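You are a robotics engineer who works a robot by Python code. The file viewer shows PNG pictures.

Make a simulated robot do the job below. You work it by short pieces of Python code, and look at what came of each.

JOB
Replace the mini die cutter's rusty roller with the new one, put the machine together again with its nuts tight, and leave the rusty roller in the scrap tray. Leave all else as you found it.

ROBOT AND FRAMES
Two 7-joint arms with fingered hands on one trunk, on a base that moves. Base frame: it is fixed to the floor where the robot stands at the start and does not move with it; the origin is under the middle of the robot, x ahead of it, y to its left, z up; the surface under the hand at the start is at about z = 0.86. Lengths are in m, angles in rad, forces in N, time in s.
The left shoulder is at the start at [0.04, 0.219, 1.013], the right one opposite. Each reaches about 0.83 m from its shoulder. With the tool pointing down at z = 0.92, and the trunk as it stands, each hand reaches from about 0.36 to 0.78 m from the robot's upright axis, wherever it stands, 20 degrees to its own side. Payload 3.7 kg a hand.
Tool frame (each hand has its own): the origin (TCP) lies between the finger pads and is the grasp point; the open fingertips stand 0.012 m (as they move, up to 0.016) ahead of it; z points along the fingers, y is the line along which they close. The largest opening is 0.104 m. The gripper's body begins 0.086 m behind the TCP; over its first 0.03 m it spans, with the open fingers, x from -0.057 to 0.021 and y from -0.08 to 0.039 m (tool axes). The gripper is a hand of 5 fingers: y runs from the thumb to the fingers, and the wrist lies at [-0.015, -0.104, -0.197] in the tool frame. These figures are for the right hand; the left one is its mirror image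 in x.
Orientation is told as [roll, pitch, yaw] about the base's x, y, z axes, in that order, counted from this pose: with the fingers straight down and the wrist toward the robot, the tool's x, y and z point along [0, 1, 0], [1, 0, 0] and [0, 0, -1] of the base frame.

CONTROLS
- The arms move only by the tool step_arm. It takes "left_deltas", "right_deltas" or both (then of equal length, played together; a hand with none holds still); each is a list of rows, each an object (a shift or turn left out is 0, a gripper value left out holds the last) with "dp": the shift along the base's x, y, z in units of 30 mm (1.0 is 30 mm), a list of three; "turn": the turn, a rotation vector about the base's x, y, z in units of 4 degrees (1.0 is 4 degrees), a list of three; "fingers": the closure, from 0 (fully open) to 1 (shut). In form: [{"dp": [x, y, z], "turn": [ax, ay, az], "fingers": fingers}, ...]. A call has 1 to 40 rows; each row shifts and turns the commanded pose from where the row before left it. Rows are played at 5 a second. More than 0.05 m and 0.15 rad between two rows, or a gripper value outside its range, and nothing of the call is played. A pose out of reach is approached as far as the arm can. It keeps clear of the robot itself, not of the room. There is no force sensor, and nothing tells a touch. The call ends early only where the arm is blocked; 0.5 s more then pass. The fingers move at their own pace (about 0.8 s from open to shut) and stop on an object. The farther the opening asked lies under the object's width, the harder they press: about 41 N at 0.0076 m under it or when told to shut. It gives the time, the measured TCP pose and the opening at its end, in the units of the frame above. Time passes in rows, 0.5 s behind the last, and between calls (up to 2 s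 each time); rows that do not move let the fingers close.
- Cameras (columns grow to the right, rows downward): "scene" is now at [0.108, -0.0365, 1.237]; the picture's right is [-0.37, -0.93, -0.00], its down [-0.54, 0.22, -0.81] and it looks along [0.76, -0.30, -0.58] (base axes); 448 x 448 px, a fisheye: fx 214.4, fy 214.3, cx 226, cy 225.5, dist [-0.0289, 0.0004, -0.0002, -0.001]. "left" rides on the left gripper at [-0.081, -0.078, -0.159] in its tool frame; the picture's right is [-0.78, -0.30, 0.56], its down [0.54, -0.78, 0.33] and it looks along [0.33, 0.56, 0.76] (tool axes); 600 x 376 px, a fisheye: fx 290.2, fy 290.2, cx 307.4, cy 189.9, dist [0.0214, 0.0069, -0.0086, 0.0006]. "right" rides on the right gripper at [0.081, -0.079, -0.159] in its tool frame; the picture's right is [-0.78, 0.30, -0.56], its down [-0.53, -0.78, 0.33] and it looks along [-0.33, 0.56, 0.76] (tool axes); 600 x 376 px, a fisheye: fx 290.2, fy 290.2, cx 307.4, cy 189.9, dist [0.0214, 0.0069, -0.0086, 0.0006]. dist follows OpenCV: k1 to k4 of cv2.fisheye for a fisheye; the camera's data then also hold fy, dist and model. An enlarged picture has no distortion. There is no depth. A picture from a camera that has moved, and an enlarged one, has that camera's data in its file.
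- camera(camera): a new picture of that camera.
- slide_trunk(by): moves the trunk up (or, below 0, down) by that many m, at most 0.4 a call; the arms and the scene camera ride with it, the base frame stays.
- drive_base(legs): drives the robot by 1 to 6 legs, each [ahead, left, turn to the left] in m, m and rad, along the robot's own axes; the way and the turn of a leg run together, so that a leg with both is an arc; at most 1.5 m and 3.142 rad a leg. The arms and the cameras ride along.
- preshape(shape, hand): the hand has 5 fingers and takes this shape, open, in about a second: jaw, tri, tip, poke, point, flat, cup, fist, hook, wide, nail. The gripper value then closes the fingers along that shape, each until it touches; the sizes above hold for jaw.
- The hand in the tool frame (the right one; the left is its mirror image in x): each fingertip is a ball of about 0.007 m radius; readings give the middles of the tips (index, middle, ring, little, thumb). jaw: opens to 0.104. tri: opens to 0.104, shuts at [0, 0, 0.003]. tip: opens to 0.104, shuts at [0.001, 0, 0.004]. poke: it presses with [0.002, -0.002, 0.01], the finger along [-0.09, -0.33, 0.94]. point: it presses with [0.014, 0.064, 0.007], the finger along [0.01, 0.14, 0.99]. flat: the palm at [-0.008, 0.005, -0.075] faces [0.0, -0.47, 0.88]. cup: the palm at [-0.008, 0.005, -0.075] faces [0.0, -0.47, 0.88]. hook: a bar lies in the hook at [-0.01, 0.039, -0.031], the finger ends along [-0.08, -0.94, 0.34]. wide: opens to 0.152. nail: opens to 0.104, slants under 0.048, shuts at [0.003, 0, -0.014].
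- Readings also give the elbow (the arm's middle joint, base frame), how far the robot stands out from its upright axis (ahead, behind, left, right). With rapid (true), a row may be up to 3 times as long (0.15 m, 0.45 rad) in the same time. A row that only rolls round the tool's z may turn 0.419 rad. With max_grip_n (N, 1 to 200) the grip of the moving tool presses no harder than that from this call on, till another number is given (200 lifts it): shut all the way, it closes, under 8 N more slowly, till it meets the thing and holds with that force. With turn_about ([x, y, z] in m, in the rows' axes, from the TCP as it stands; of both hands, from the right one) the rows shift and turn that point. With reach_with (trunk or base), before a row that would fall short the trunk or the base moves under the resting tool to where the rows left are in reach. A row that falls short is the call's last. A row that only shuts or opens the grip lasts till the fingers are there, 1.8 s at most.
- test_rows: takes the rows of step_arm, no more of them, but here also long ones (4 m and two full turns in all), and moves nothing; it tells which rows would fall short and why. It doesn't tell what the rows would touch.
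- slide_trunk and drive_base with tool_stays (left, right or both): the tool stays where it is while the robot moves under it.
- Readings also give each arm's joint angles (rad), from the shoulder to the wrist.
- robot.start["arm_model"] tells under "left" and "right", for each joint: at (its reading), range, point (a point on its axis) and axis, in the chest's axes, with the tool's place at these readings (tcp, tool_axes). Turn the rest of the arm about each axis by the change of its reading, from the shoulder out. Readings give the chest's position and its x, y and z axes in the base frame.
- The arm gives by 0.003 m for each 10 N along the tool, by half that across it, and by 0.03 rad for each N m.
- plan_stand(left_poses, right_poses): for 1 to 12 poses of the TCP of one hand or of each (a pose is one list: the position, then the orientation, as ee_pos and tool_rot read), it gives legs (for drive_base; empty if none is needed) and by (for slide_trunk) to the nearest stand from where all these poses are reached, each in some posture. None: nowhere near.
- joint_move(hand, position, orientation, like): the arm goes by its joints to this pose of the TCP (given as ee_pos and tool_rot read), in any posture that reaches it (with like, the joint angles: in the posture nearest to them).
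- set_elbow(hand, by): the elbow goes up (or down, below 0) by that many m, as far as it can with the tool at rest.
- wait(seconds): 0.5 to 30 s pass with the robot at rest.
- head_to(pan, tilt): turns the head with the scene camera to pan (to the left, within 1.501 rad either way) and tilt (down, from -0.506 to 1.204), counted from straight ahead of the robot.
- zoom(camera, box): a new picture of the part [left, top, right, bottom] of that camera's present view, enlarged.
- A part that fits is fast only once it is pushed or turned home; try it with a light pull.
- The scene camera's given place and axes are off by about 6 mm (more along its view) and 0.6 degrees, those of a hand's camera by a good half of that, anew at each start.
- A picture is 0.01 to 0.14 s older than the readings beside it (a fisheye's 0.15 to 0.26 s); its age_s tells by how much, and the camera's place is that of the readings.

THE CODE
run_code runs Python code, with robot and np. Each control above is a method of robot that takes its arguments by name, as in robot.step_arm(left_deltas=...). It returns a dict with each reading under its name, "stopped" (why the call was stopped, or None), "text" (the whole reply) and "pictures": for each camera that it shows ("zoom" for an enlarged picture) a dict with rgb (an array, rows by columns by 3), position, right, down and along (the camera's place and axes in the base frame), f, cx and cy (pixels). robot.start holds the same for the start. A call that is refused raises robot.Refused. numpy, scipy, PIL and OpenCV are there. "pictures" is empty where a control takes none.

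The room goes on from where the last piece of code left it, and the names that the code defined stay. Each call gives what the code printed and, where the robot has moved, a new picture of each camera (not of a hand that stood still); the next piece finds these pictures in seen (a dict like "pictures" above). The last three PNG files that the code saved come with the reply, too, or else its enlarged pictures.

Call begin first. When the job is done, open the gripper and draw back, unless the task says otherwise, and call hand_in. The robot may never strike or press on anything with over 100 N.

Request:
begin()

```text
The code runs in /workdir/runs/start0.
time_s: 0.0
left_ee_pos: [0.5982, 0.0544, 1.1116]
left_tool_rot: [0.001, 0.002, 0.003]
left_gripper_width: 0.1033
left_shape: jaw
left_fingertips: [[-0.0057, 0.0587, 0.0029], [0.011, 0.0588, 0.0038], [0.028, 0.0602, -0.0002], [0.0426, 0.0568, -0.0191], [-0.0004, -0.0584, 0.0019]]
left_joint angles: [1.758, -0.037, -0.557, 0.944, 0.518, -1.944, 0.504]
left_elbow: [0.3452, 0.1981, 1.0889]
right_ee_pos: [0.3881, -0.357, 1.0966]
right_tool_rot: [-0.001, 0.003, 0.002]
right_gripper_width: 0.1037
right_shape: jaw
right_fingertips: [[0.0056, 0.0581, 0.0032], [-0.0114, 0.0588, 0.004], [-0.0281, 0.0592, 0.0001], [-0.0424, 0.0574, -0.0184], [-0.0002, -0.0591, 0.0027]]
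right_joint angles: [1.785, 1.159, -0.757, 1.845, 1.511, -2.012, 0.602]
right_elbow: [0.1718, -0.5048, 1.0553]
trunk travel left (down, up): [-0.25, 0.221]
robot x, y, heading: [-0.0011, 0.0019, -0.001]
stands out: [0.675, 0.419, 0.278, 0.581]
chest position: [0.0004, -0.0013, 1.0123]
chest axes: [[1.0, 0.0, -0.0016], [0.0, 1.0, 0.0018], [0.0016, -0.0018, 1.0]]
head pan, tilt: [-0.379, 0.62]
at 0 s; pictures: scene, right, left
```

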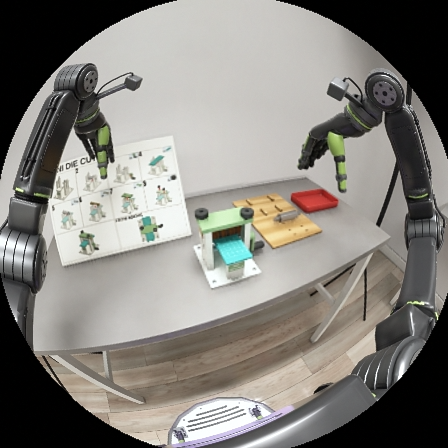

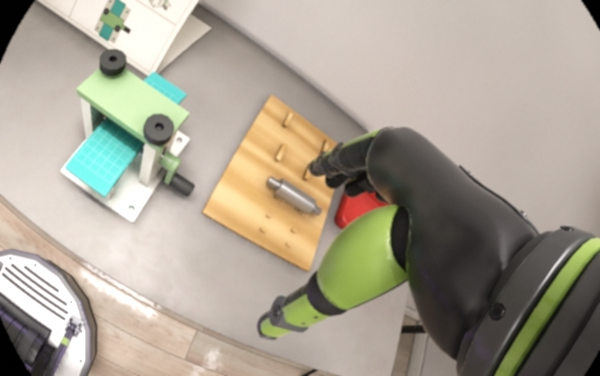

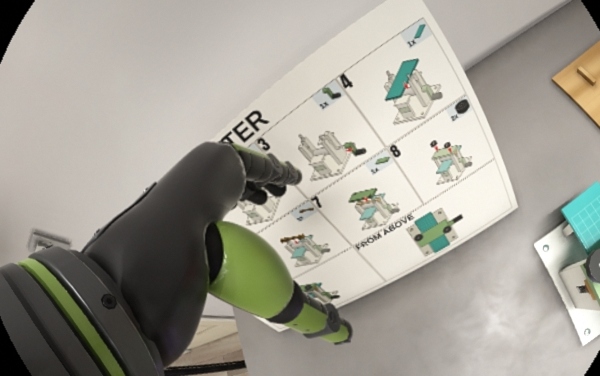

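```python
from PIL import Image
import cv2
print(robot.start.keys())
def save(p,name,scale=1):
    im=Image.fromarray(p['rgb'])
    if scale!=1: im=im.resize((int(im.width*scale),int(im.height*scale)),Image.LANCZOS)
    im.save(name)
r=robot.zoom(camera='scene',box=[40,125,200,285]); p=r['pictures']['zoom']; print({k:v for k,v in p.items() if k!='rgb'},p['rgb'].shape); save(p,'a.png')
r=robot.zoom(camera='scene',box=[180,190,280,290]); p=r['pictures']['zoom']; save(p,'b.png')
r=robot.zoom(camera='scene',box=[230,160,345,275]); p=r['pictures']['zoom']; save(p,'c.png')
print(robot.start['arm_model'])
```

```text
dict_keys(['stopped', 'text', 'time_s', 'left_ee_pos', 'left_tool_rot', 'left_gripper_width', 'left_shape', 'left_fingertips', 'left_joint angles', 'left_elbow', 'right_ee_pos', 'right_tool_rot', 'right_gripper_width', 'right_shape', 'right_fingertips', 'right_joint angles', 'right_elbow', 'trunk travel left (down, up)', 'robot x, y, heading', 'stands out', 'chest position', 'chest axes', 'head pan, tilt', 'pictures', 'arm_model'])
{'position': array([ 0.108 , -0.0365,  1.237 ]), 'right': array([-0.3694, -0.9293, -0.0011]), 'down': array([-0.5405,  0.2158, -0.8132]), 'along': array([ 0.7559, -0.2998, -0.582 ]), 'f': 344.1, 'cx': 489.9, 'cy': 285.4, 'age_s': 0.164} (448, 448, 3)
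{'left': {'at': [1.75842, -0.03613, -0.55676, 0.94492, 0.51784, -1.94465, 0.5051], 'range': [[-1.15192, 2.96706], [-0.40143, 2.56563], [-2.56563, 2.56563], [0.03491, 2.51327], [-2.86234, 2.86234], [-2.00713, 2.00713], [-3.00197, 3.00197]], 'point': [[0.0384, 0.1524, 0.0004], [0.0384, 0.221, 0.0003], [0.1318, 0.2176, 0.0181], [0.3461, 0.1991, 0.0765], [0.4045, 0.1627, 0.1433], [0.4902, 0.0736, 0.2993], [0.5233, 0.0735, 0.2554]], 'axis': [[0.0, -1.0, 0.0018], [-0.1881, 0.0018, 0.9822], [-0.9815, 0.0358, -0.188], [0.0693, -0.8493, -0.5233], [-0.4304, 0.4478, -0.7837], [-0.3853, -0.8764, -0.2891], [-0.6027, 0.0017, 0.798]], 'slides': [False, False, False, False, False, False, False], 'tcp': [0.5948, 0.0581, 0.1022], 'tool_axes': [[-0.0009, 1.0, -0.0029], [1.0, 0.0009, 0.0011], [0.0011, -0.0029, -1.0]]}, 'right': {'at': [1.78582, 1.15942, -0.75765, 1.84516, 1.51111, -2.01254, 0.60196], 'range': [[-1.15192, 2.96706], [-0.40143, 2.56563], [-2.56563, 2.56563], [0.03491, 2.51327], [-2.86234, 2.86234], [-2.00713, 2.00713], [-3.00197, 3.00197]], 'point': [[0.0384, -0.1488, 0.0009], [0.0384, -0.2173, 0.001], [0.0755, -0.3045, 0.0094], [0.1714, -0.5025, 0.0457], [0.2129, -0.4704, 0.1259], [0.2798, -0.368, 0.283], [0.313, -0.3682, 0.2392]], 'axis': [[0.0, -1.0, 0.0018], [0.215, -0.0018, -0.9766], [0.3905, -0.9164, 0.0876], [-0.7981, -0.2895, 0.5284], [0.3359, 0.5143, 0.7891], [0.4518, -0.8231, 0.3441], [0.6036, -0.002, -0.7973]], 'slides': [False, False, False, False, False, False, False], 'tcp': [0.3846, -0.3536, 0.086], 'tool_axes': [[-0.0003, 1.0, -0.0028], [1.0, 0.0003, 0.0022], [0.0022, -0.0028, -1.0]]}}
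at 0 s; pictures: a.png, b.png, c.png
```

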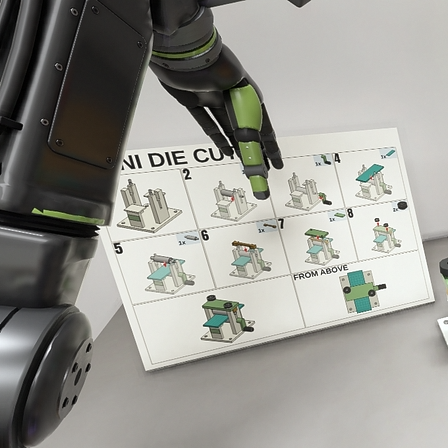

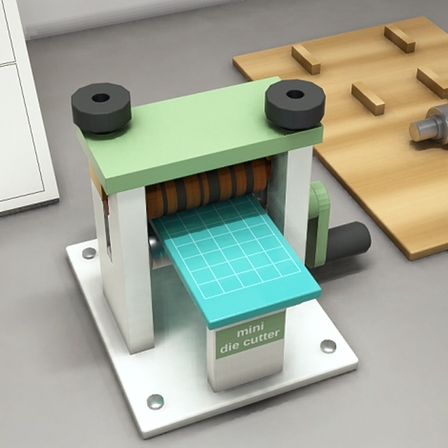

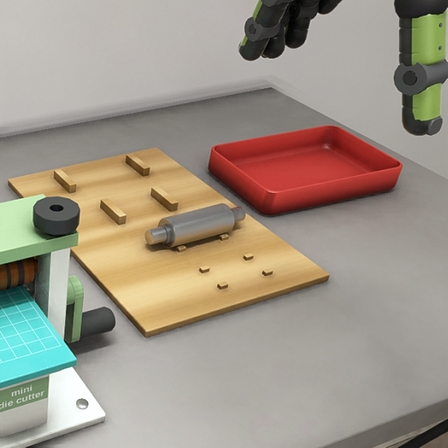

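```python
def zs(cam,box,name,scale=2):
    r=robot.zoom(camera=cam,box=box); p=r['pictures']['zoom']; save(p,name,scale); return p
zs('left',[340,20,480,160],'a.png')
zs('left',[340,110,480,250],'b.png')
zs('left',[250,130,390,270],'c.png')
```

```text
at 0 s; pictures: a.png, b.png, c.png
```

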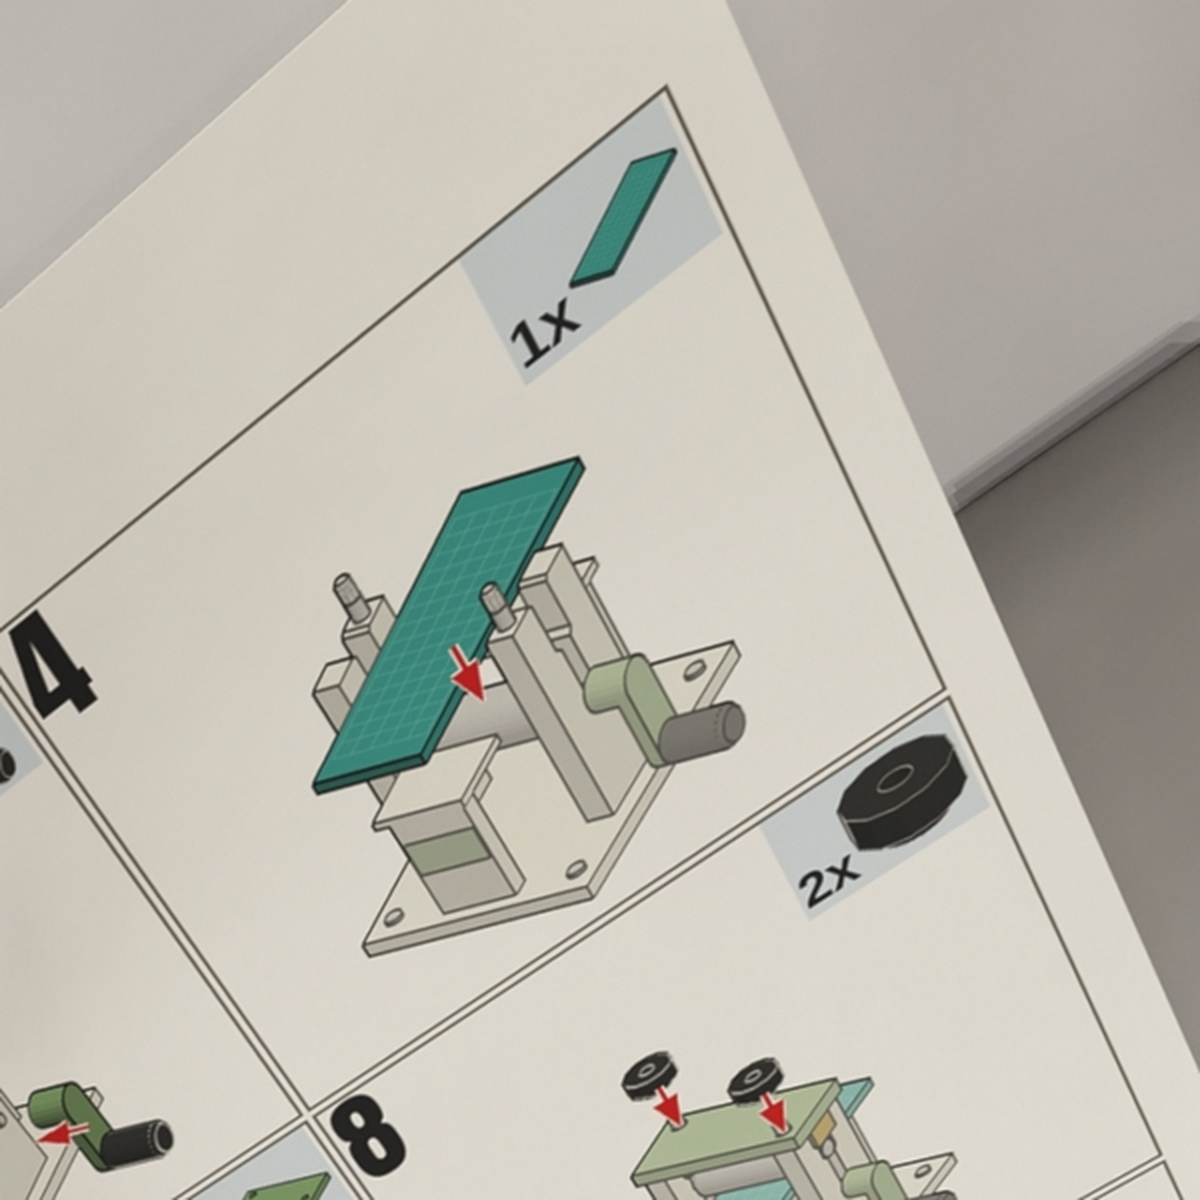

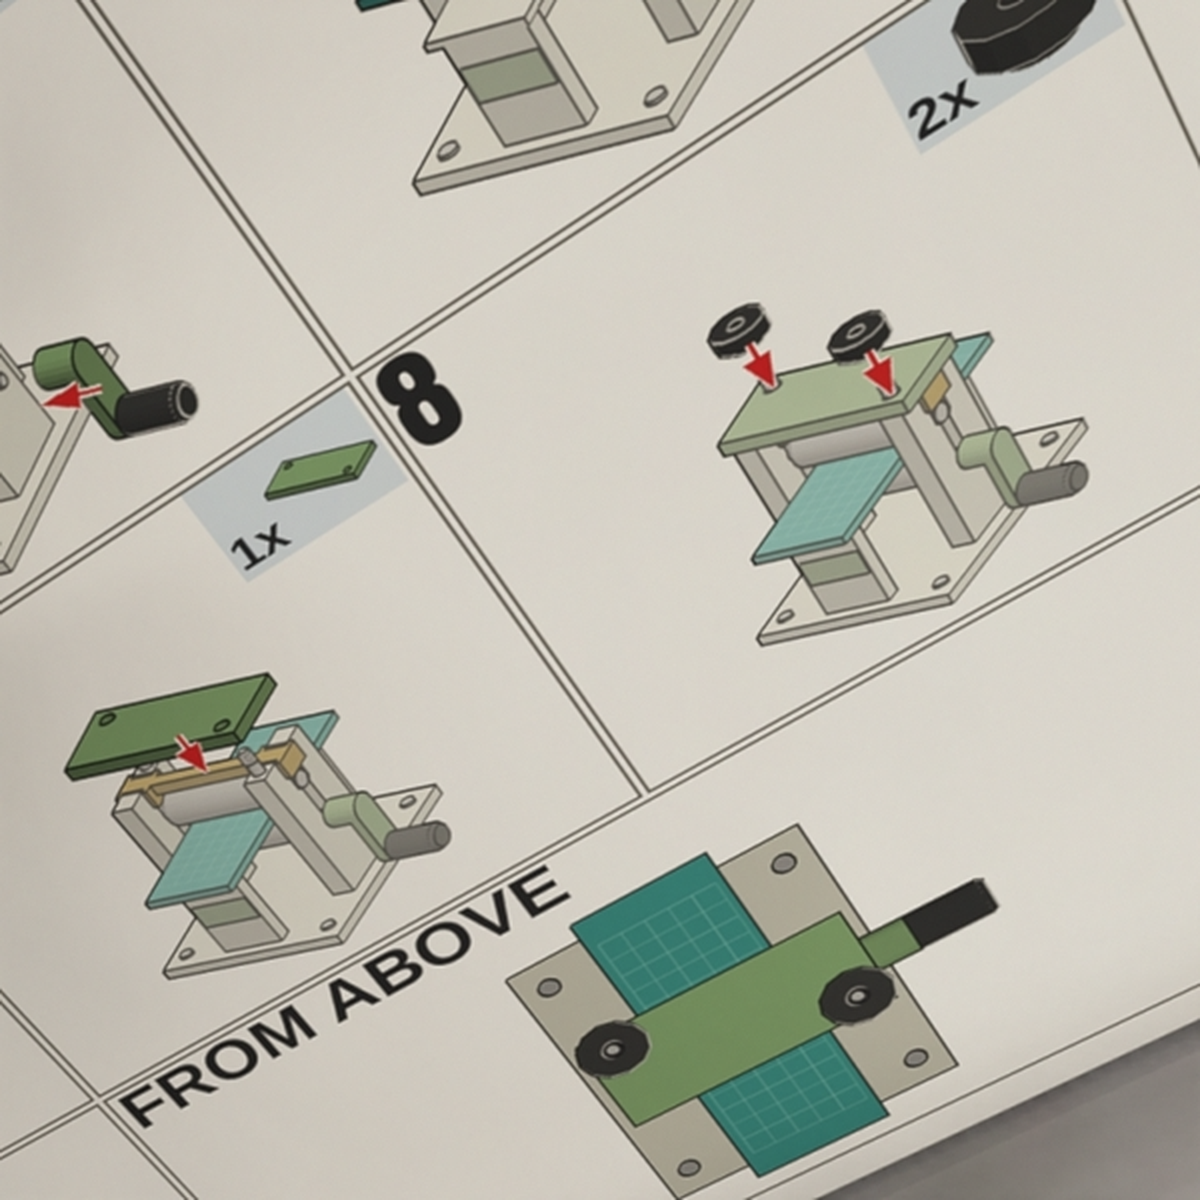

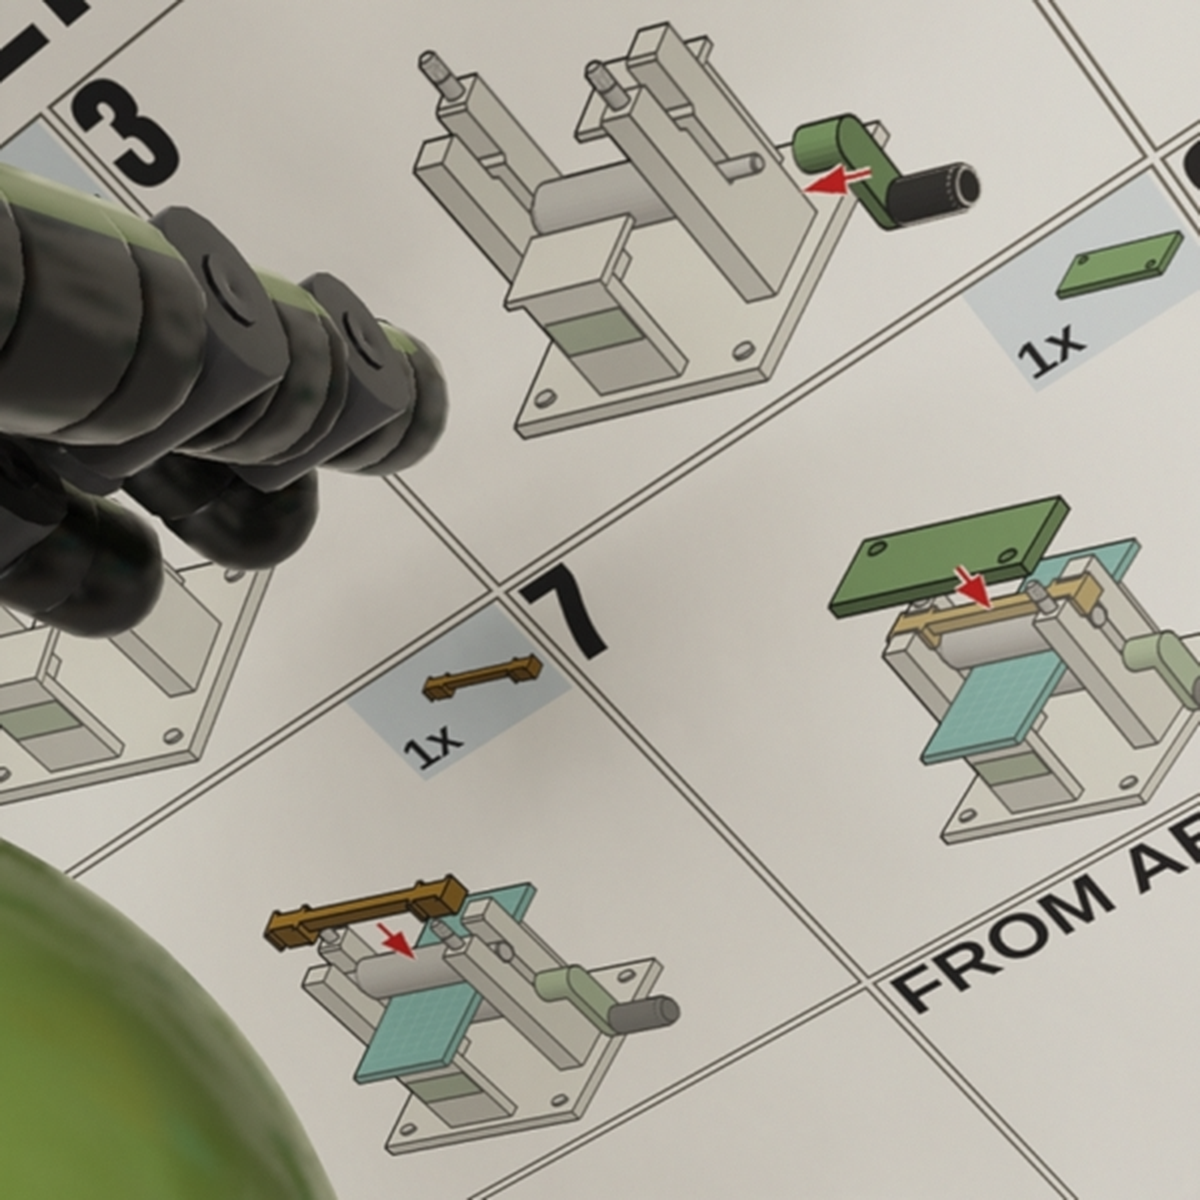

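```python
zs('scene',[45,160,115,230],'a.png')
zs('scene',[105,145,185,225],'b.png')
zs('scene',[70,200,170,265],'c.png')
```

```text
at 0 s; pictures: a.png, b.png, c.png
```

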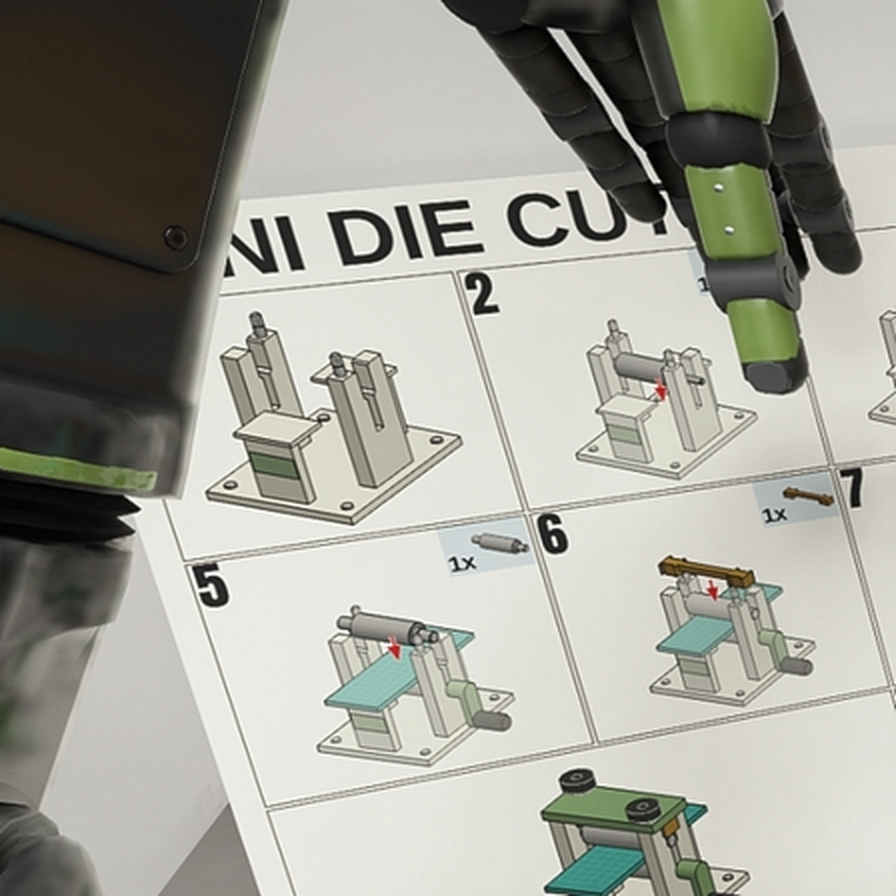

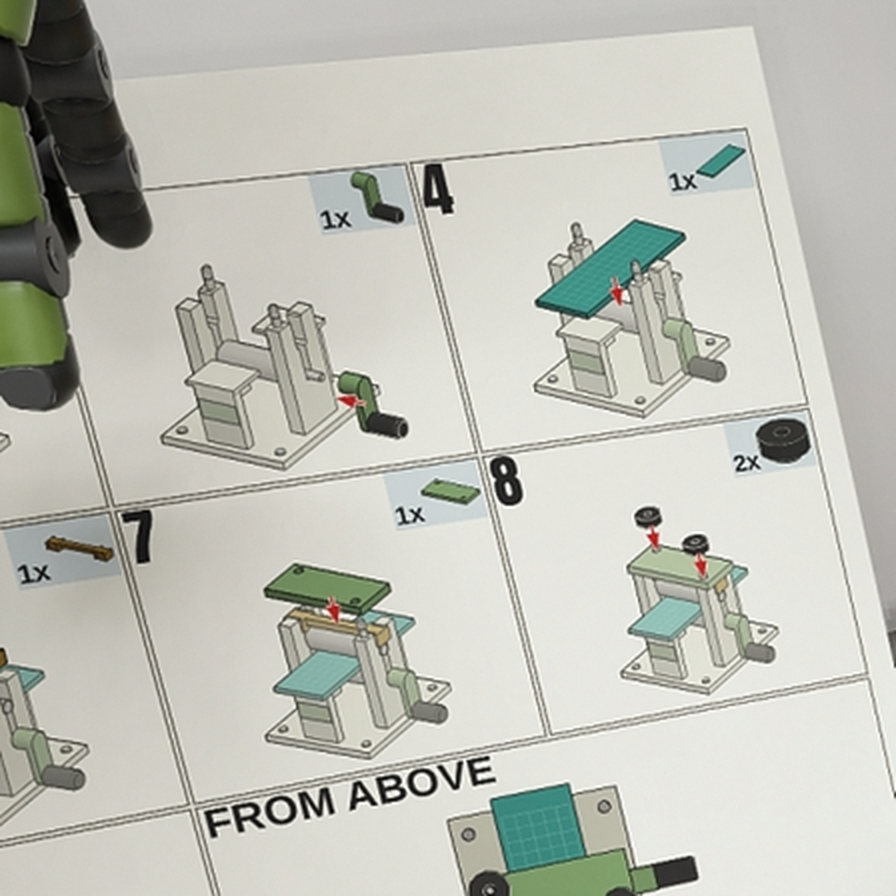

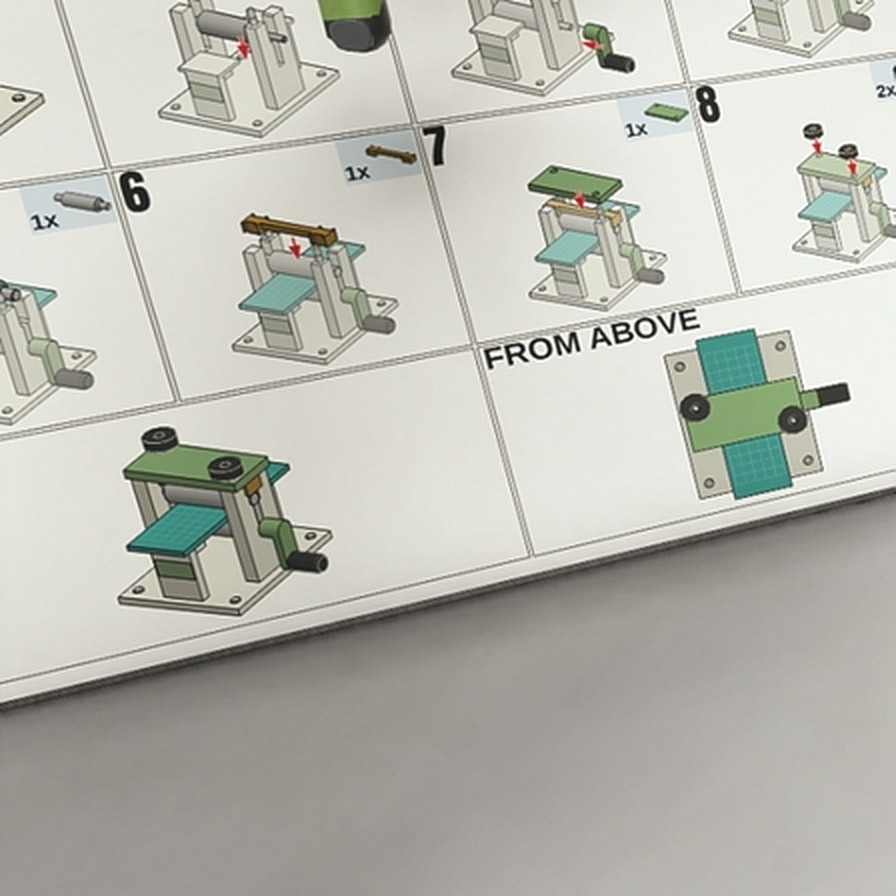

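```python
Z={}
Z['r0a']=zs('right',[55,40,215,200],'a.png',1)
Z['r0b']=zs('right',[195,90,375,270],'b.png',1)
Z['l0a']=zs('left',[480,170,600,350],'c.png',1)
for k,p in Z.items(): print(k,{k:v for k,v in p.items() if k!='rgb'},p['rgb'].shape)
for k,p in robot.start['pictures'].items(): print(k,{k:v for k,v in p.items() if k!='rgb'},p['rgb'].shape)
```

```text
r0a {'position': array([ 0.3099, -0.2763,  1.2536]), 'right': array([ 0.2987, -0.7762,  0.5552]), 'down': array([-0.7769, -0.5356, -0.331 ]), 'along': array([ 0.5543, -0.3326, -0.763 ]), 'f': 608.8, 'cx': 800.0, 'cy': 523.4, 'age_s': 0.239} (600, 600, 3)
r0b {'position': array([ 0.3099, -0.2763,  1.2536]), 'right': array([ 0.2987, -0.7762,  0.5552]), 'down': array([-0.7769, -0.5356, -0.331 ]), 'along': array([ 0.5543, -0.3326, -0.763 ]), 'f': 891.1, 'cx': 378.6, 'cy': 335.1, 'age_s': 0.239} (600, 600, 3)
l0a {'position': array([ 0.522 , -0.0258,  1.2714]), 'right': array([-0.2955, -0.7757, -0.5577]), 'down': array([-0.7785,  0.5339, -0.3302]), 'along': array([ 0.5538,  0.3366, -0.7616]), 'f': 266.9, 'cx': 27.5, 'cy': 27.5, 'age_s': 0.258} (600, 600, 3)
scene {'position': array([ 0.108 , -0.0365,  1.237 ]), 'right': array([-0.3694, -0.9293, -0.0011]), 'down': array([-0.5405,  0.2158, -0.8132]), 'along': array([ 0.7559, -0.2998, -0.582 ]), 'f': 214.4, 'cx': 226.0, 'cy': 225.5, 'fy': 214.3, 'dist': array([-0.0289,  0.0004, -0.0002, -0.001 ]), 'model': 'fisheye', 'age_s': 0.164} (448, 448, 3)
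right {'position': array([ 0.3099, -0.2763,  1.2536]), 'right': array([ 0.2987, -0.7762,  0.5552]), 'down': array([-0.7769, -0.5356, -0.331 ]), 'along': array([ 0.5543, -0.3326, -0.763 ]), 'f': 290.2, 'cx': 307.4, 'cy': 189.9, 'fy': 290.2, 'dist': array([ 0.0214,  0.0069, -0.0086,  0.0006]), 'model': 'fisheye', 'age_s': 0.239} (376, 600, 3)
left {'position': array([ 0.522 , -0.0258,  1.2714]), 'right': array([-0.2955, -0.7757, -0.5577]), 'down': array([-0.7785,  0.5339, -0.3302]), 'along': array([ 0.5538,  0.3366, -0.7616]), 'f': 290.2, 'cx': 307.4, 'cy': 189.9, 'fy': 290.2, 'dist': array([ 0.0214,  0.0069, -0.0086,  0.0006]), 'model': 'fisheye', 'age_s': 0.258} (376, 600, 3)
at 0 s; pictures: a.png, b.png, c.png
```

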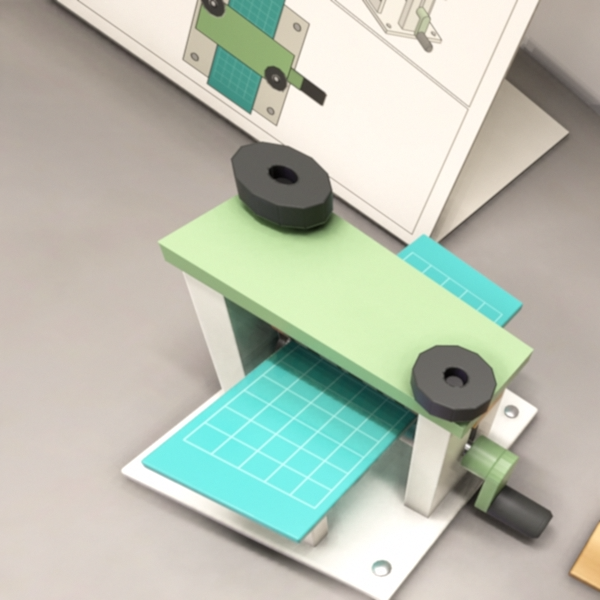

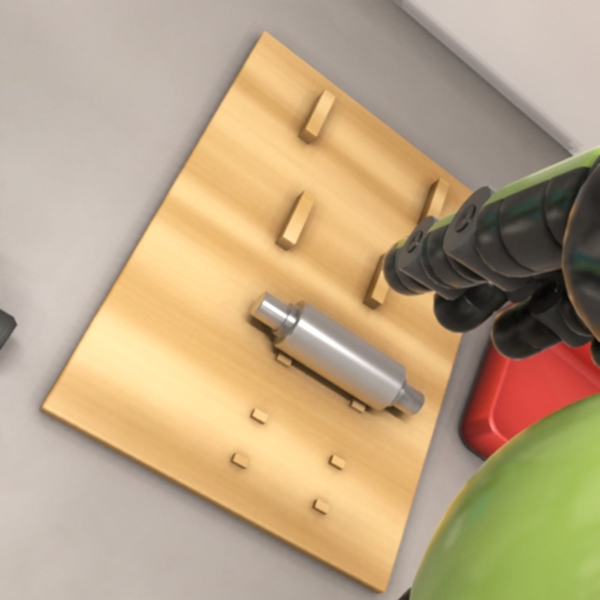

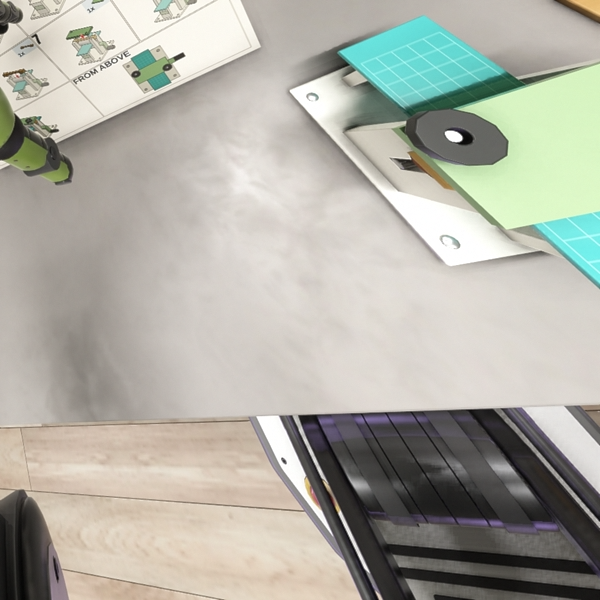

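```python
lib=r'''
import numpy as np, cv2
from PIL import Image, ImageDraw
from scipy.spatial.transform import Rotation as Rot
np.set_printoptions(precision=4,suppress=True,linewidth=160)
def camR(p):
    R=np.array([p['right'],p['down'],p['along']]).T
    u,s,vt=np.linalg.svd(R); return u@vt
def ray(p,u,v):
    x=(u-p['cx'])/p['f']; y=(v-p['cy'])/p.get('fy',p['f'])
    if p.get('model')=='fisheye':
        td=np.hypot(x,y); k=p['dist']; t=td
        for i in range(20):
            t=td/(1+k[0]*t**2+k[1]*t**4+k[2]*t**6+k[3]*t**8)
        s=np.sin(t)/max(td,1e-9); d=np.array([x*s,y*s,np.cos(t)])
    else:
        d=np.array([x,y,1.]); d/=np.linalg.norm(d)
    return np.array(p['position'],float),camR(p)@d
def proj(p,X):
    X=np.asarray(X,float)
    if X.ndim==2: return np.array([proj(p,x) for x in X])
    c=camR(p).T@(X-p['position'])
    if p.get('model')=='fisheye':
        r=np.hypot(c[0],c[1]); t=np.arctan2(r,c[2]); k=p['dist']
        td=t*(1+k[0]*t**2+k[1]*t**4+k[2]*t**6+k[3]*t**8); s=td/max(r,1e-12)
        return np.array([p['cx']+p['f']*c[0]*s,p['cy']+p.get('fy',p['f'])*c[1]*s])
    return np.array([p['cx']+p['f']*c[0]/c[2],p['cy']+p['f']*c[1]/c[2]])
def onz(p,u,v,z):
    o,d=ray(p,u,v); return o+d*(z-o[2])/d[2]
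def tri(*obs):
    A=np.zeros((3,3));b=np.zeros(3);rs=[]
    for p,u,v in obs:
        o,d=ray(p,u,v); M=np.eye(3)-np.outer(d,d); A+=M; b+=M@o; rs.append((o,M))
    X=np.linalg.solve(A,b)
    return X,np.array([np.linalg.norm(M@(X-o)) for o,M in rs])
R0=np.array([[0,1,0],[1,0,0],[0,0,-1.]]).T
def rpy2R(rpy): return Rot.from_euler('xyz',rpy).as_matrix()@R0
def R2rpy(R): return Rot.from_matrix(R@R0.T).as_euler('xyz')
'''
open('lib.py','w').write(lib); exec(lib)
Z['s0b']=zs('scene',[180,190,280,290],'b.png',2)
s=Z['s0b'];r_=Z['r0a'];l=Z['l0a']
print('nutA',tri((s,101,97),(r_,283,174),(l,456,136)))
print('nutA',tri((r_,283,174),(l,456,136)))
print('nutB',tri((s,296,95),(r_,456,377)))
print('top NL',tri((s,107,180),(r_,160,245),(l,506,228)))
print('base NL',tri((s,140,432),(r_,122,472),(l,448,265)))
print('base NL',tri((r_,122,472),(l,448,265)))
print('bolt NR',tri((s,329,347),(r_,381,568)))
print('mat NL',tri((s,208,321),(r_,143,460)))
print('mat NR',tri((s,320,290),(r_,301,537)))
print('mat FL',tri((l,338,52),(r_,425,236)))
print('mat FR',tri((l,425,17),(r_,521,305)))
```

```text
nutA (array([ 0.4857, -0.1283,  1.0024]), array([0.0044, 0.0043, 0.0015]))
nutA (array([ 0.4865, -0.1273,  1.0074]), array([0.0007, 0.0007]))
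nutB (array([ 0.4521, -0.2189,  1.0003]), array([0.0033, 0.0033]))
top NL (array([ 0.4411, -0.1171,  0.985 ]), array([0.004 , 0.0042, 0.002 ]))
base NL (array([ 0.3923, -0.1118,  0.8603]), array([0.0027, 0.003 , 0.0018]))
base NL (array([ 0.3936, -0.1113,  0.8644]), array([0.0015, 0.0015]))
bolt NR (array([ 0.4048, -0.2241,  0.8638]), array([0.003, 0.003]))
mat NL (array([ 0.3826, -0.1442,  0.9358]), array([0.0028, 0.0028]))
mat NR (array([ 0.3838, -0.2021,  0.9333]), array([0.003, 0.003]))
mat FL (array([ 0.5538, -0.1446,  0.9399]), array([0.0002, 0.0002]))
mat FR (array([ 0.5522, -0.2014,  0.941 ]), array([0.0001, 0.0001]))
at 0 s; pictures: b.png
```

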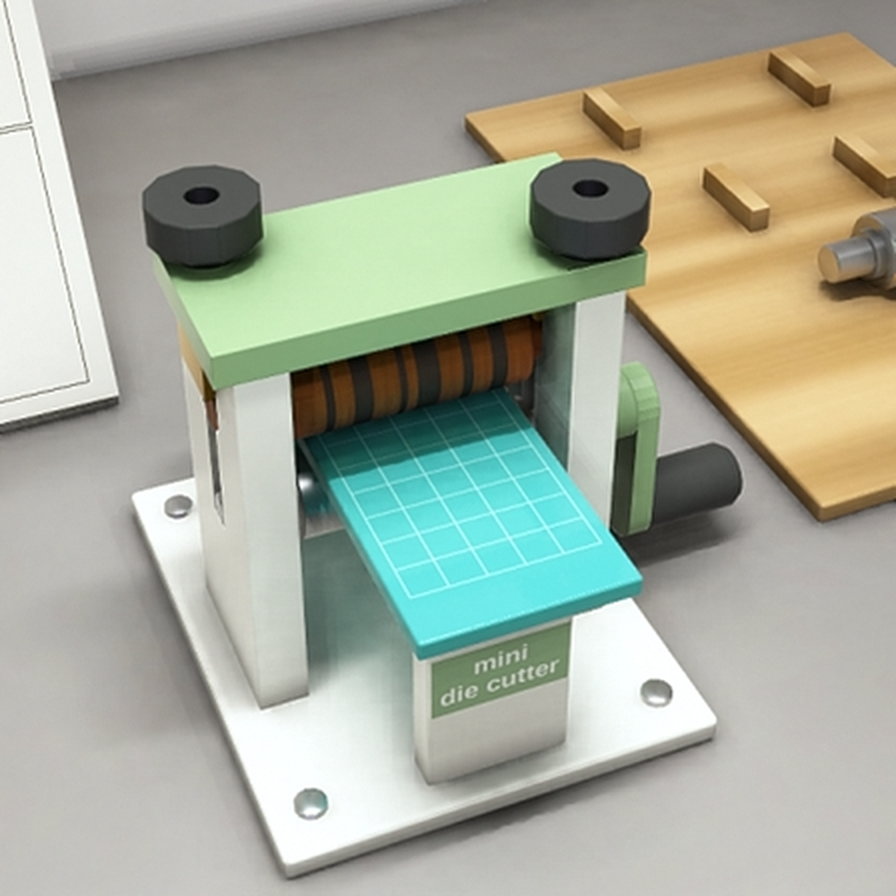

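```python
lib2=r'''
S={'r':None}
def upd(r):
    if r is not None and 'right_ee_pos' in r: S['r']=r
    if r is not None and r.get('stopped'): print('STOPPED:',r['stopped'])
    return r
def pose(h):
    r=S['r']; return np.array(r[h+'_ee_pos'],float),rpy2R(r[h+'_tool_rot'])
def st(h='right'):
    r=S['r']; print('t',r['time_s'],h,np.array(r[h+'_ee_pos']),'rpy deg',np.degrees(r[h+'_tool_rot']).round(2),'w',r[h+'_gripper_width'],'q',np.array(r[h+'_joint angles']).round(2),'chest z',r['chest position'][2])
def yawR(deg,roll=0,pitch=0): return rpy2R(np.radians([roll,pitch,deg]))
def mkrows(p0,Ra,p1,Rb,step=0.02,astep=6,fingers=None,n=None):
    dp=np.asarray(p1,float)-p0; rv=Rot.from_matrix(Rb@Ra.T).as_rotvec()
    if n is None: n=int(max(1,np.ceil(np.linalg.norm(dp)/step),np.ceil(np.degrees(np.linalg.norm(rv))/astep)))
    rows=[]
    for i in range(n):
        row={'dp':[float(x) for x in dp/n/0.03],'turn':[float(x) for x in np.degrees(rv)/n/4]}
        if fingers is not None: row['fingers']=float(fingers)
        rows.append(row)
    return rows
def play(h,rows,**kw):
    r=None
    for i in range(0,len(rows),40):
        r=upd(robot.step_arm(**{h+'_deltas':rows[i:i+40]},**kw))
        if r.get('stopped'): break
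    return r
def goto(h,p=None,R=None,step=0.02,astep=6,fingers=None,**kw):
    p0,Ra=pose(h)
    if p is None: p=p0
    if R is None: R=Ra
    return play(h,mkrows(p0,Ra,p,R,step,astep,fingers),**kw)
def rel(h,d,step=0.01,fingers=None,**kw):
    return play(h,mkrows(np.zeros(3),np.eye(3),np.array(d,float),np.eye(3),step,6,fingers),**kw)
def grip(h,f,n=1,**kw):
    return play(h,[{'fingers':float(f)}]*n,**kw)
def tips(h='right'):
    p,R=pose(h); return p+np.array(S['r'][h+'_fingertips'])@R.T
'''
open('lib2.py','w').write(lib2); exec(lib2)
upd(robot.start)
r=upd(robot.slide_trunk(by=0.15)); print(r['text'])
```

```text
time_s: 2.4
left_ee_pos: [0.5985, 0.0547, 1.2613]
left_tool_rot: [0.003, 0.003, 0.003]
left_gripper_width: 0.1033
left_shape: jaw
left_fingertips: [[-0.0057, 0.0587, 0.0029], [0.011, 0.0588, 0.0038], [0.028, 0.0602, -0.0002], [0.0426, 0.0568, -0.0191], [-0.0004, -0.0584, 0.0019]]
left_joint angles: [1.761, -0.037, -0.555, 0.948, 0.517, -1.95, 0.504]
left_elbow: [0.3502, 0.1959, 1.238]
right_ee_pos: [0.3875, -0.3571, 1.2442]
right_tool_rot: [0.001, 0.005, 0.002]
right_gripper_width: 0.1037
right_shape: jaw
right_fingertips: [[0.0056, 0.0581, 0.0032], [-0.0114, 0.0588, 0.004], [-0.0281, 0.0592, 0.0001], [-0.0424, 0.0574, -0.0184], [-0.0002, -0.0591, 0.0027]]
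right_joint angles: [1.796, 1.162, -0.766, 1.843, 1.517, -2.012, 0.602]
right_elbow: [0.1737, -0.5038, 1.2081]
trunk travel left (down, up): [-0.4, 0.071]
robot x, y, heading: [-0.0011, 0.0019, -0.001]
stands out: [0.675, 0.344, 0.278, 0.582]
chest position: [0.0027, -0.0026, 1.1606]
chest axes: [[1.0, 0.0, -0.0024], [0.0, 1.0, 0.0019], [0.0024, -0.0019, 1.0]]
head pan, tilt: [-0.379, 0.62]
at 2 s; pictures: scene, right, left
```

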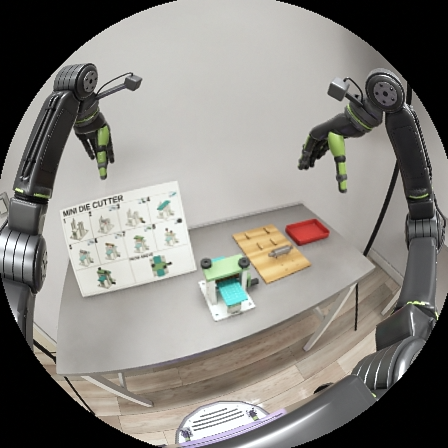

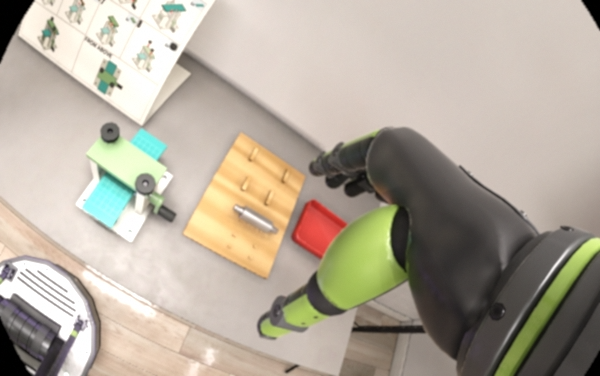

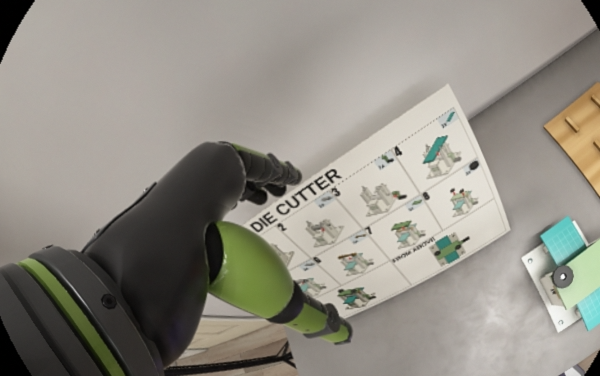

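```python
r=goto('right',[0.46,-0.20,1.12],yawR(0)); st()
p0,Ra=pose('right')
for nm,P in (('A',[0.486,-0.127,1.005]),('B',[0.452,-0.219,1.005])):
  for sg in (1,-1):
    rows=mkrows(p0,Ra,P,yawR(0),n=4)+[{'turn':[0,0,sg*10/4]}]*18
    t=robot.test_rows(right_deltas=rows); print(nm,sg,t['text'])
```

```text
t 5.7 right [ 0.4591 -0.1995  1.1234] rpy deg [-0.11 -0.23 -0.11] w 0.1037 q [ 1.66  0.89 -1.09  2.06  1.27 -1.75  1.05] chest z 1.1605
A 1 every row is in reach
right fingertips at the last pose, as now bent (base frame): [[0.428, -0.133, 1.001], [0.427, -0.116, 1.0], [0.427, -0.099, 1.004], [0.429, -0.084, 1.023], [0.545, -0.127, 1.002]]
A -1 right hand would fall short: row 19, 20, 21, 22 (row 19: joint 3, 7 at its end (1 is at the shoulder); short by 0.002 m and 0.209 rad; another posture of the arm reaches the last pose; with reach_with the robot looks for a place from which the rows are in reach)
right fingertips at the last pose, as now bent (base frame): [[0.428, -0.133, 1.001], [0.427, -0.116, 1.0], [0.427, -0.099, 1.004], [0.429, -0.084, 1.023], [0.545, -0.127, 1.002]]
B 1 every row is in reach
right fingertips at the last pose, as now bent (base frame): [[0.394, -0.225, 1.001], [0.393, -0.208, 1.0], [0.393, -0.191, 1.004], [0.395, -0.176, 1.023], [0.511, -0.219, 1.002]]
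B -1 right hand would fall short: row 18, 19, 20, 21, 22 (row 18: joint 3, 7 at its end (1 is at the shoulder); short by 0.001 m and 0.07 rad; another posture of the arm reaches the last pose; with reach_with the robot looks for a place from which the rows are in reach)
right fingertips at the last pose, as now bent (base frame): [[0.394, -0.225, 1.001], [0.393, -0.208, 1.0], [0.393, -0.191, 1.004], [0.395, -0.176, 1.023], [0.511, -0.219, 1.002]]
at 6 s; pictures: scene, right
```

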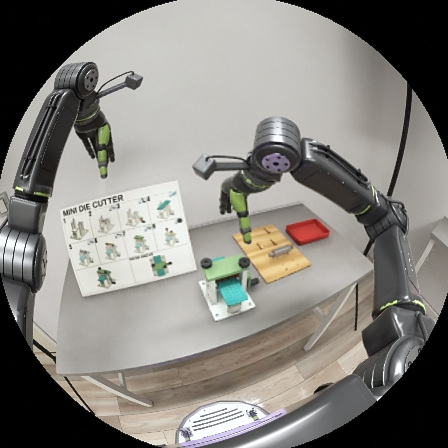

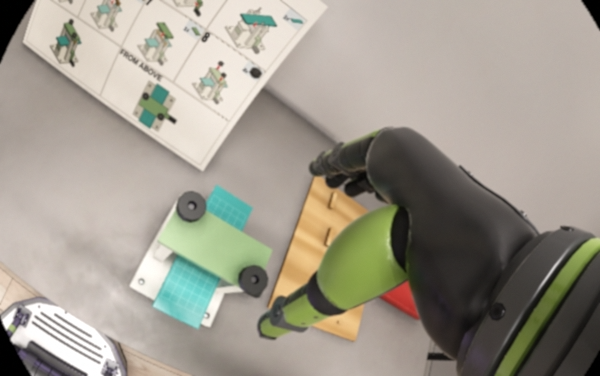

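```python
for sh in ('tri','tip','jaw'):
    r=upd(robot.preshape(shape=sh,hand='right')); print(sh,r['right_gripper_width'],r['right_fingertips'])
    for f in (0.5,0.7,0.85):
        r=grip('right',f); print('   ',f,r['right_gripper_width'],r['right_fingertips'])
    r=grip('right',0)
st()
```

```text
tri 0.1022 [[0.0094, 0.0588, 0.0022], [-0.0093, 0.0588, 0.0034], [-0.0246, -0.0087, -0.0503], [-0.0375, -0.0096, -0.0562], [-0.0002, -0.0591, 0.0027]]
    0.5 0.05 [[0.0086, 0.0328, 0.0039], [-0.0089, 0.0332, 0.0037], [-0.0243, -0.0072, -0.0555], [-0.0365, -0.0084, -0.0622], [0.0001, -0.0328, 0.0026]]
    0.7 0.0309 [[0.0089, 0.0219, 0.004], [-0.009, 0.0238, 0.0037], [-0.0249, -0.0067, -0.0549], [-0.0357, -0.0086, -0.0617], [-0.0008, -0.0224, 0.0032]]
    0.85 0.0139 [[0.0091, 0.0142, 0.0039], [-0.0091, 0.015, 0.0037], [-0.0249, -0.0067, -0.0549], [-0.0357, -0.0086, -0.0617], [0.0004, -0.0142, 0.0025]]
tip 0.0975 [[0.0, 0.0583, 0.0019], [-0.009, -0.004, -0.0449], [-0.0249, -0.0067, -0.0549], [-0.0357, -0.0086, -0.0617], [-0.0003, -0.0593, 0.001]]
    0.5 0.0508 [[0.0003, 0.0331, 0.0041], [-0.0088, -0.0041, -0.0471], [-0.0249, -0.0067, -0.0549], [-0.0357, -0.0086, -0.0617], [0.0, -0.0329, 0.0032]]
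    0.7 0.027 [[0.0007, 0.015, 0.0033], [-0.0092, -0.0038, -0.048], [-0.0245, -0.0073, -0.0566], [-0.0362, -0.0081, -0.0623], [0.0005, -0.0172, 0.0016]]
    0.85 0.0132 [[-0.0002, 0.0142, 0.0036], [-0.0086, -0.004, -0.0467], [-0.0249, -0.0072, -0.055], [-0.0365, -0.0076, -0.0621], [-0.0006, -0.0151, 0.0031]]
jaw 0.0982 [[0.0059, 0.0583, 0.0026], [-0.0099, 0.0525, 0.0038], [-0.0289, 0.0526, 0.0025], [-0.0426, 0.0476, -0.015], [0.0001, -0.0597, 0.0021]]
    0.5 0.05 [[0.0057, 0.0325, 0.0048], [-0.0115, 0.0326, 0.0038], [-0.027, 0.0331, -0.0002], [-0.0414, 0.0341, -0.0122], [0.0005, -0.0333, 0.003]]
    0.7 0.0303 [[0.0063, 0.0219, 0.0037], [-0.0106, 0.0221, 0.0042], [-0.0265, 0.0235, 0.0007], [-0.0415, 0.0254, -0.0114], [-0.0002, -0.0232, 0.0027]]
    0.85 0.0152 [[0.0062, 0.0135, 0.0039], [-0.0103, 0.0136, 0.0033], [-0.0269, 0.0159, 0.0011], [-0.043, 0.0168, -0.0121], [0.0001, -0.012, 0.0021]]
t 36.7 right [ 0.4591 -0.1991  1.1239] rpy deg [-0.11 -0.23 -0.11] w 0.0985 q [ 1.66  0.89 -1.09  2.06  1.27 -1.75  1.05] chest z 1.1605
at 37 s; pictures: scene, right
```

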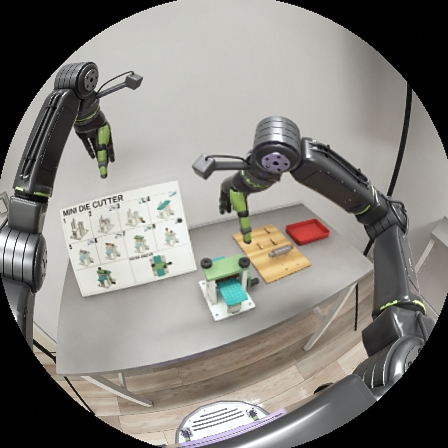

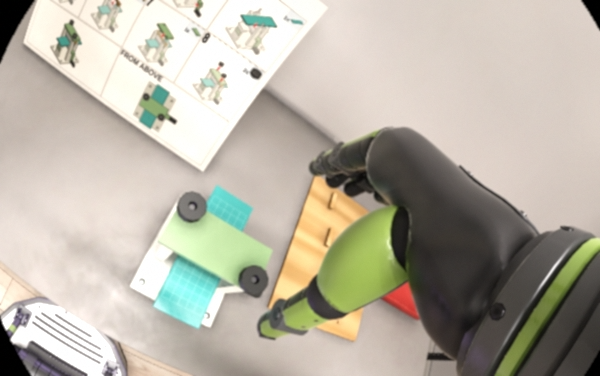

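```python
lib3=r'''
def look(cam,X,half=60,name=None,scale=1):
    full=robot.camera(camera=cam)['pictures'][cam]
    u,v=proj(full,X); H,W=full['rgb'].shape[:2]
    u=min(max(u,half),W-half); v=min(max(v,half),H-half)
    p=robot.zoom(camera=cam,box=[int(u-half),int(v-half),int(u-half)+2*half,int(v-half)+2*half])['pictures']['zoom']
    p=dict(p); p['cam']=cam
    if cam in('left','right'):
        p['tcp'],p['Rt']=pose(cam)
    if name: save(p,name,scale)
    return p
def sheet(ps,name,cols=2):
    ims=[p['rgb'] if isinstance(p,dict) else p for p in ps]
    h=max(i.shape[0] for i in ims); w=max(i.shape[1] for i in ims)
    rows=(len(ims)+cols-1)//cols
    out=np.zeros((rows*h,cols*w,3),np.uint8)
    for k,i in enumerate(ims): out[(k//cols)*h:(k//cols)*h+i.shape[0],(k%cols)*w:(k%cols)*w+i.shape[1]]=i
    Image.fromarray(out).save(name)
'''
open('lib3.py','w').write(lib3); exec(lib3)
goto('left',[0.46,0.25,1.20],yawR(0)); st('left')
upd(robot.preshape(shape='tri',hand='right'))
V={}
for y in (0,-50,-100,50,100,150):
    goto('right',[0.47,-0.173,1.07],yawR(y),astep=8); upd(robot.wait(seconds=0.5)); st()
    V[y]=look('right',[0.47,-0.173,0.97],110)
sheet([V[0],V[-50],V[-100],V[50]],'a.png'); sheet([V[100],V[150]],'b.png')
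```

```text
t 40.4 left [0.4591 0.252  1.2027] rpy deg [0.06 0.17 0.17] w 0.1033 q [ 1.85  0.95 -1.09  1.86  1.42 -1.81  0.85] chest z 1.1619
t 44.0 right [ 0.4694 -0.175   1.0705] rpy deg [-0.17 -0.23 -0.11] w 0.0976 q [ 1.56  0.85 -1.17  2.09  1.14 -1.67  1.13] chest z 1.1619
t 47.5 right [ 0.472  -0.1713  1.0692] rpy deg [  0.29   0.17 -49.96] w 0.0976 q [ 1.87  0.6  -1.58  1.92  1.3  -1.99  2.06] chest z 1.163
t 51.4 right [ 0.4693 -0.1731  1.0694] rpy deg [  0.    -0.11 -99.98] w 0.0976 q [ 2.14  0.33 -2.05  1.54  1.88 -1.96  2.74] chest z 1.163
t 57.7 right [ 0.4706 -0.1737  1.0699] rpy deg [-0.17  0.11 49.79] w 0.0976 q [ 2.06  1.   -1.85  1.9   1.86 -0.97  0.  ] chest z 1.1638
t 61.2 right [ 0.4684 -0.1712  1.0701] rpy deg [  0.23  -0.11 100.15] w 0.0976 q [ 1.84  0.83 -1.65  1.5   2.31 -1.4  -1.08] chest z 1.1644
t 64.5 right [ 0.4702 -0.1749  1.0711] rpy deg [ -0.34  -0.34 150.  ] w 0.0976 q [ 1.78  0.53 -1.59  1.13  2.33 -1.95 -1.84] chest z 1.1635
at 65 s; pictures: scene, right, left, a.png, b.png
```

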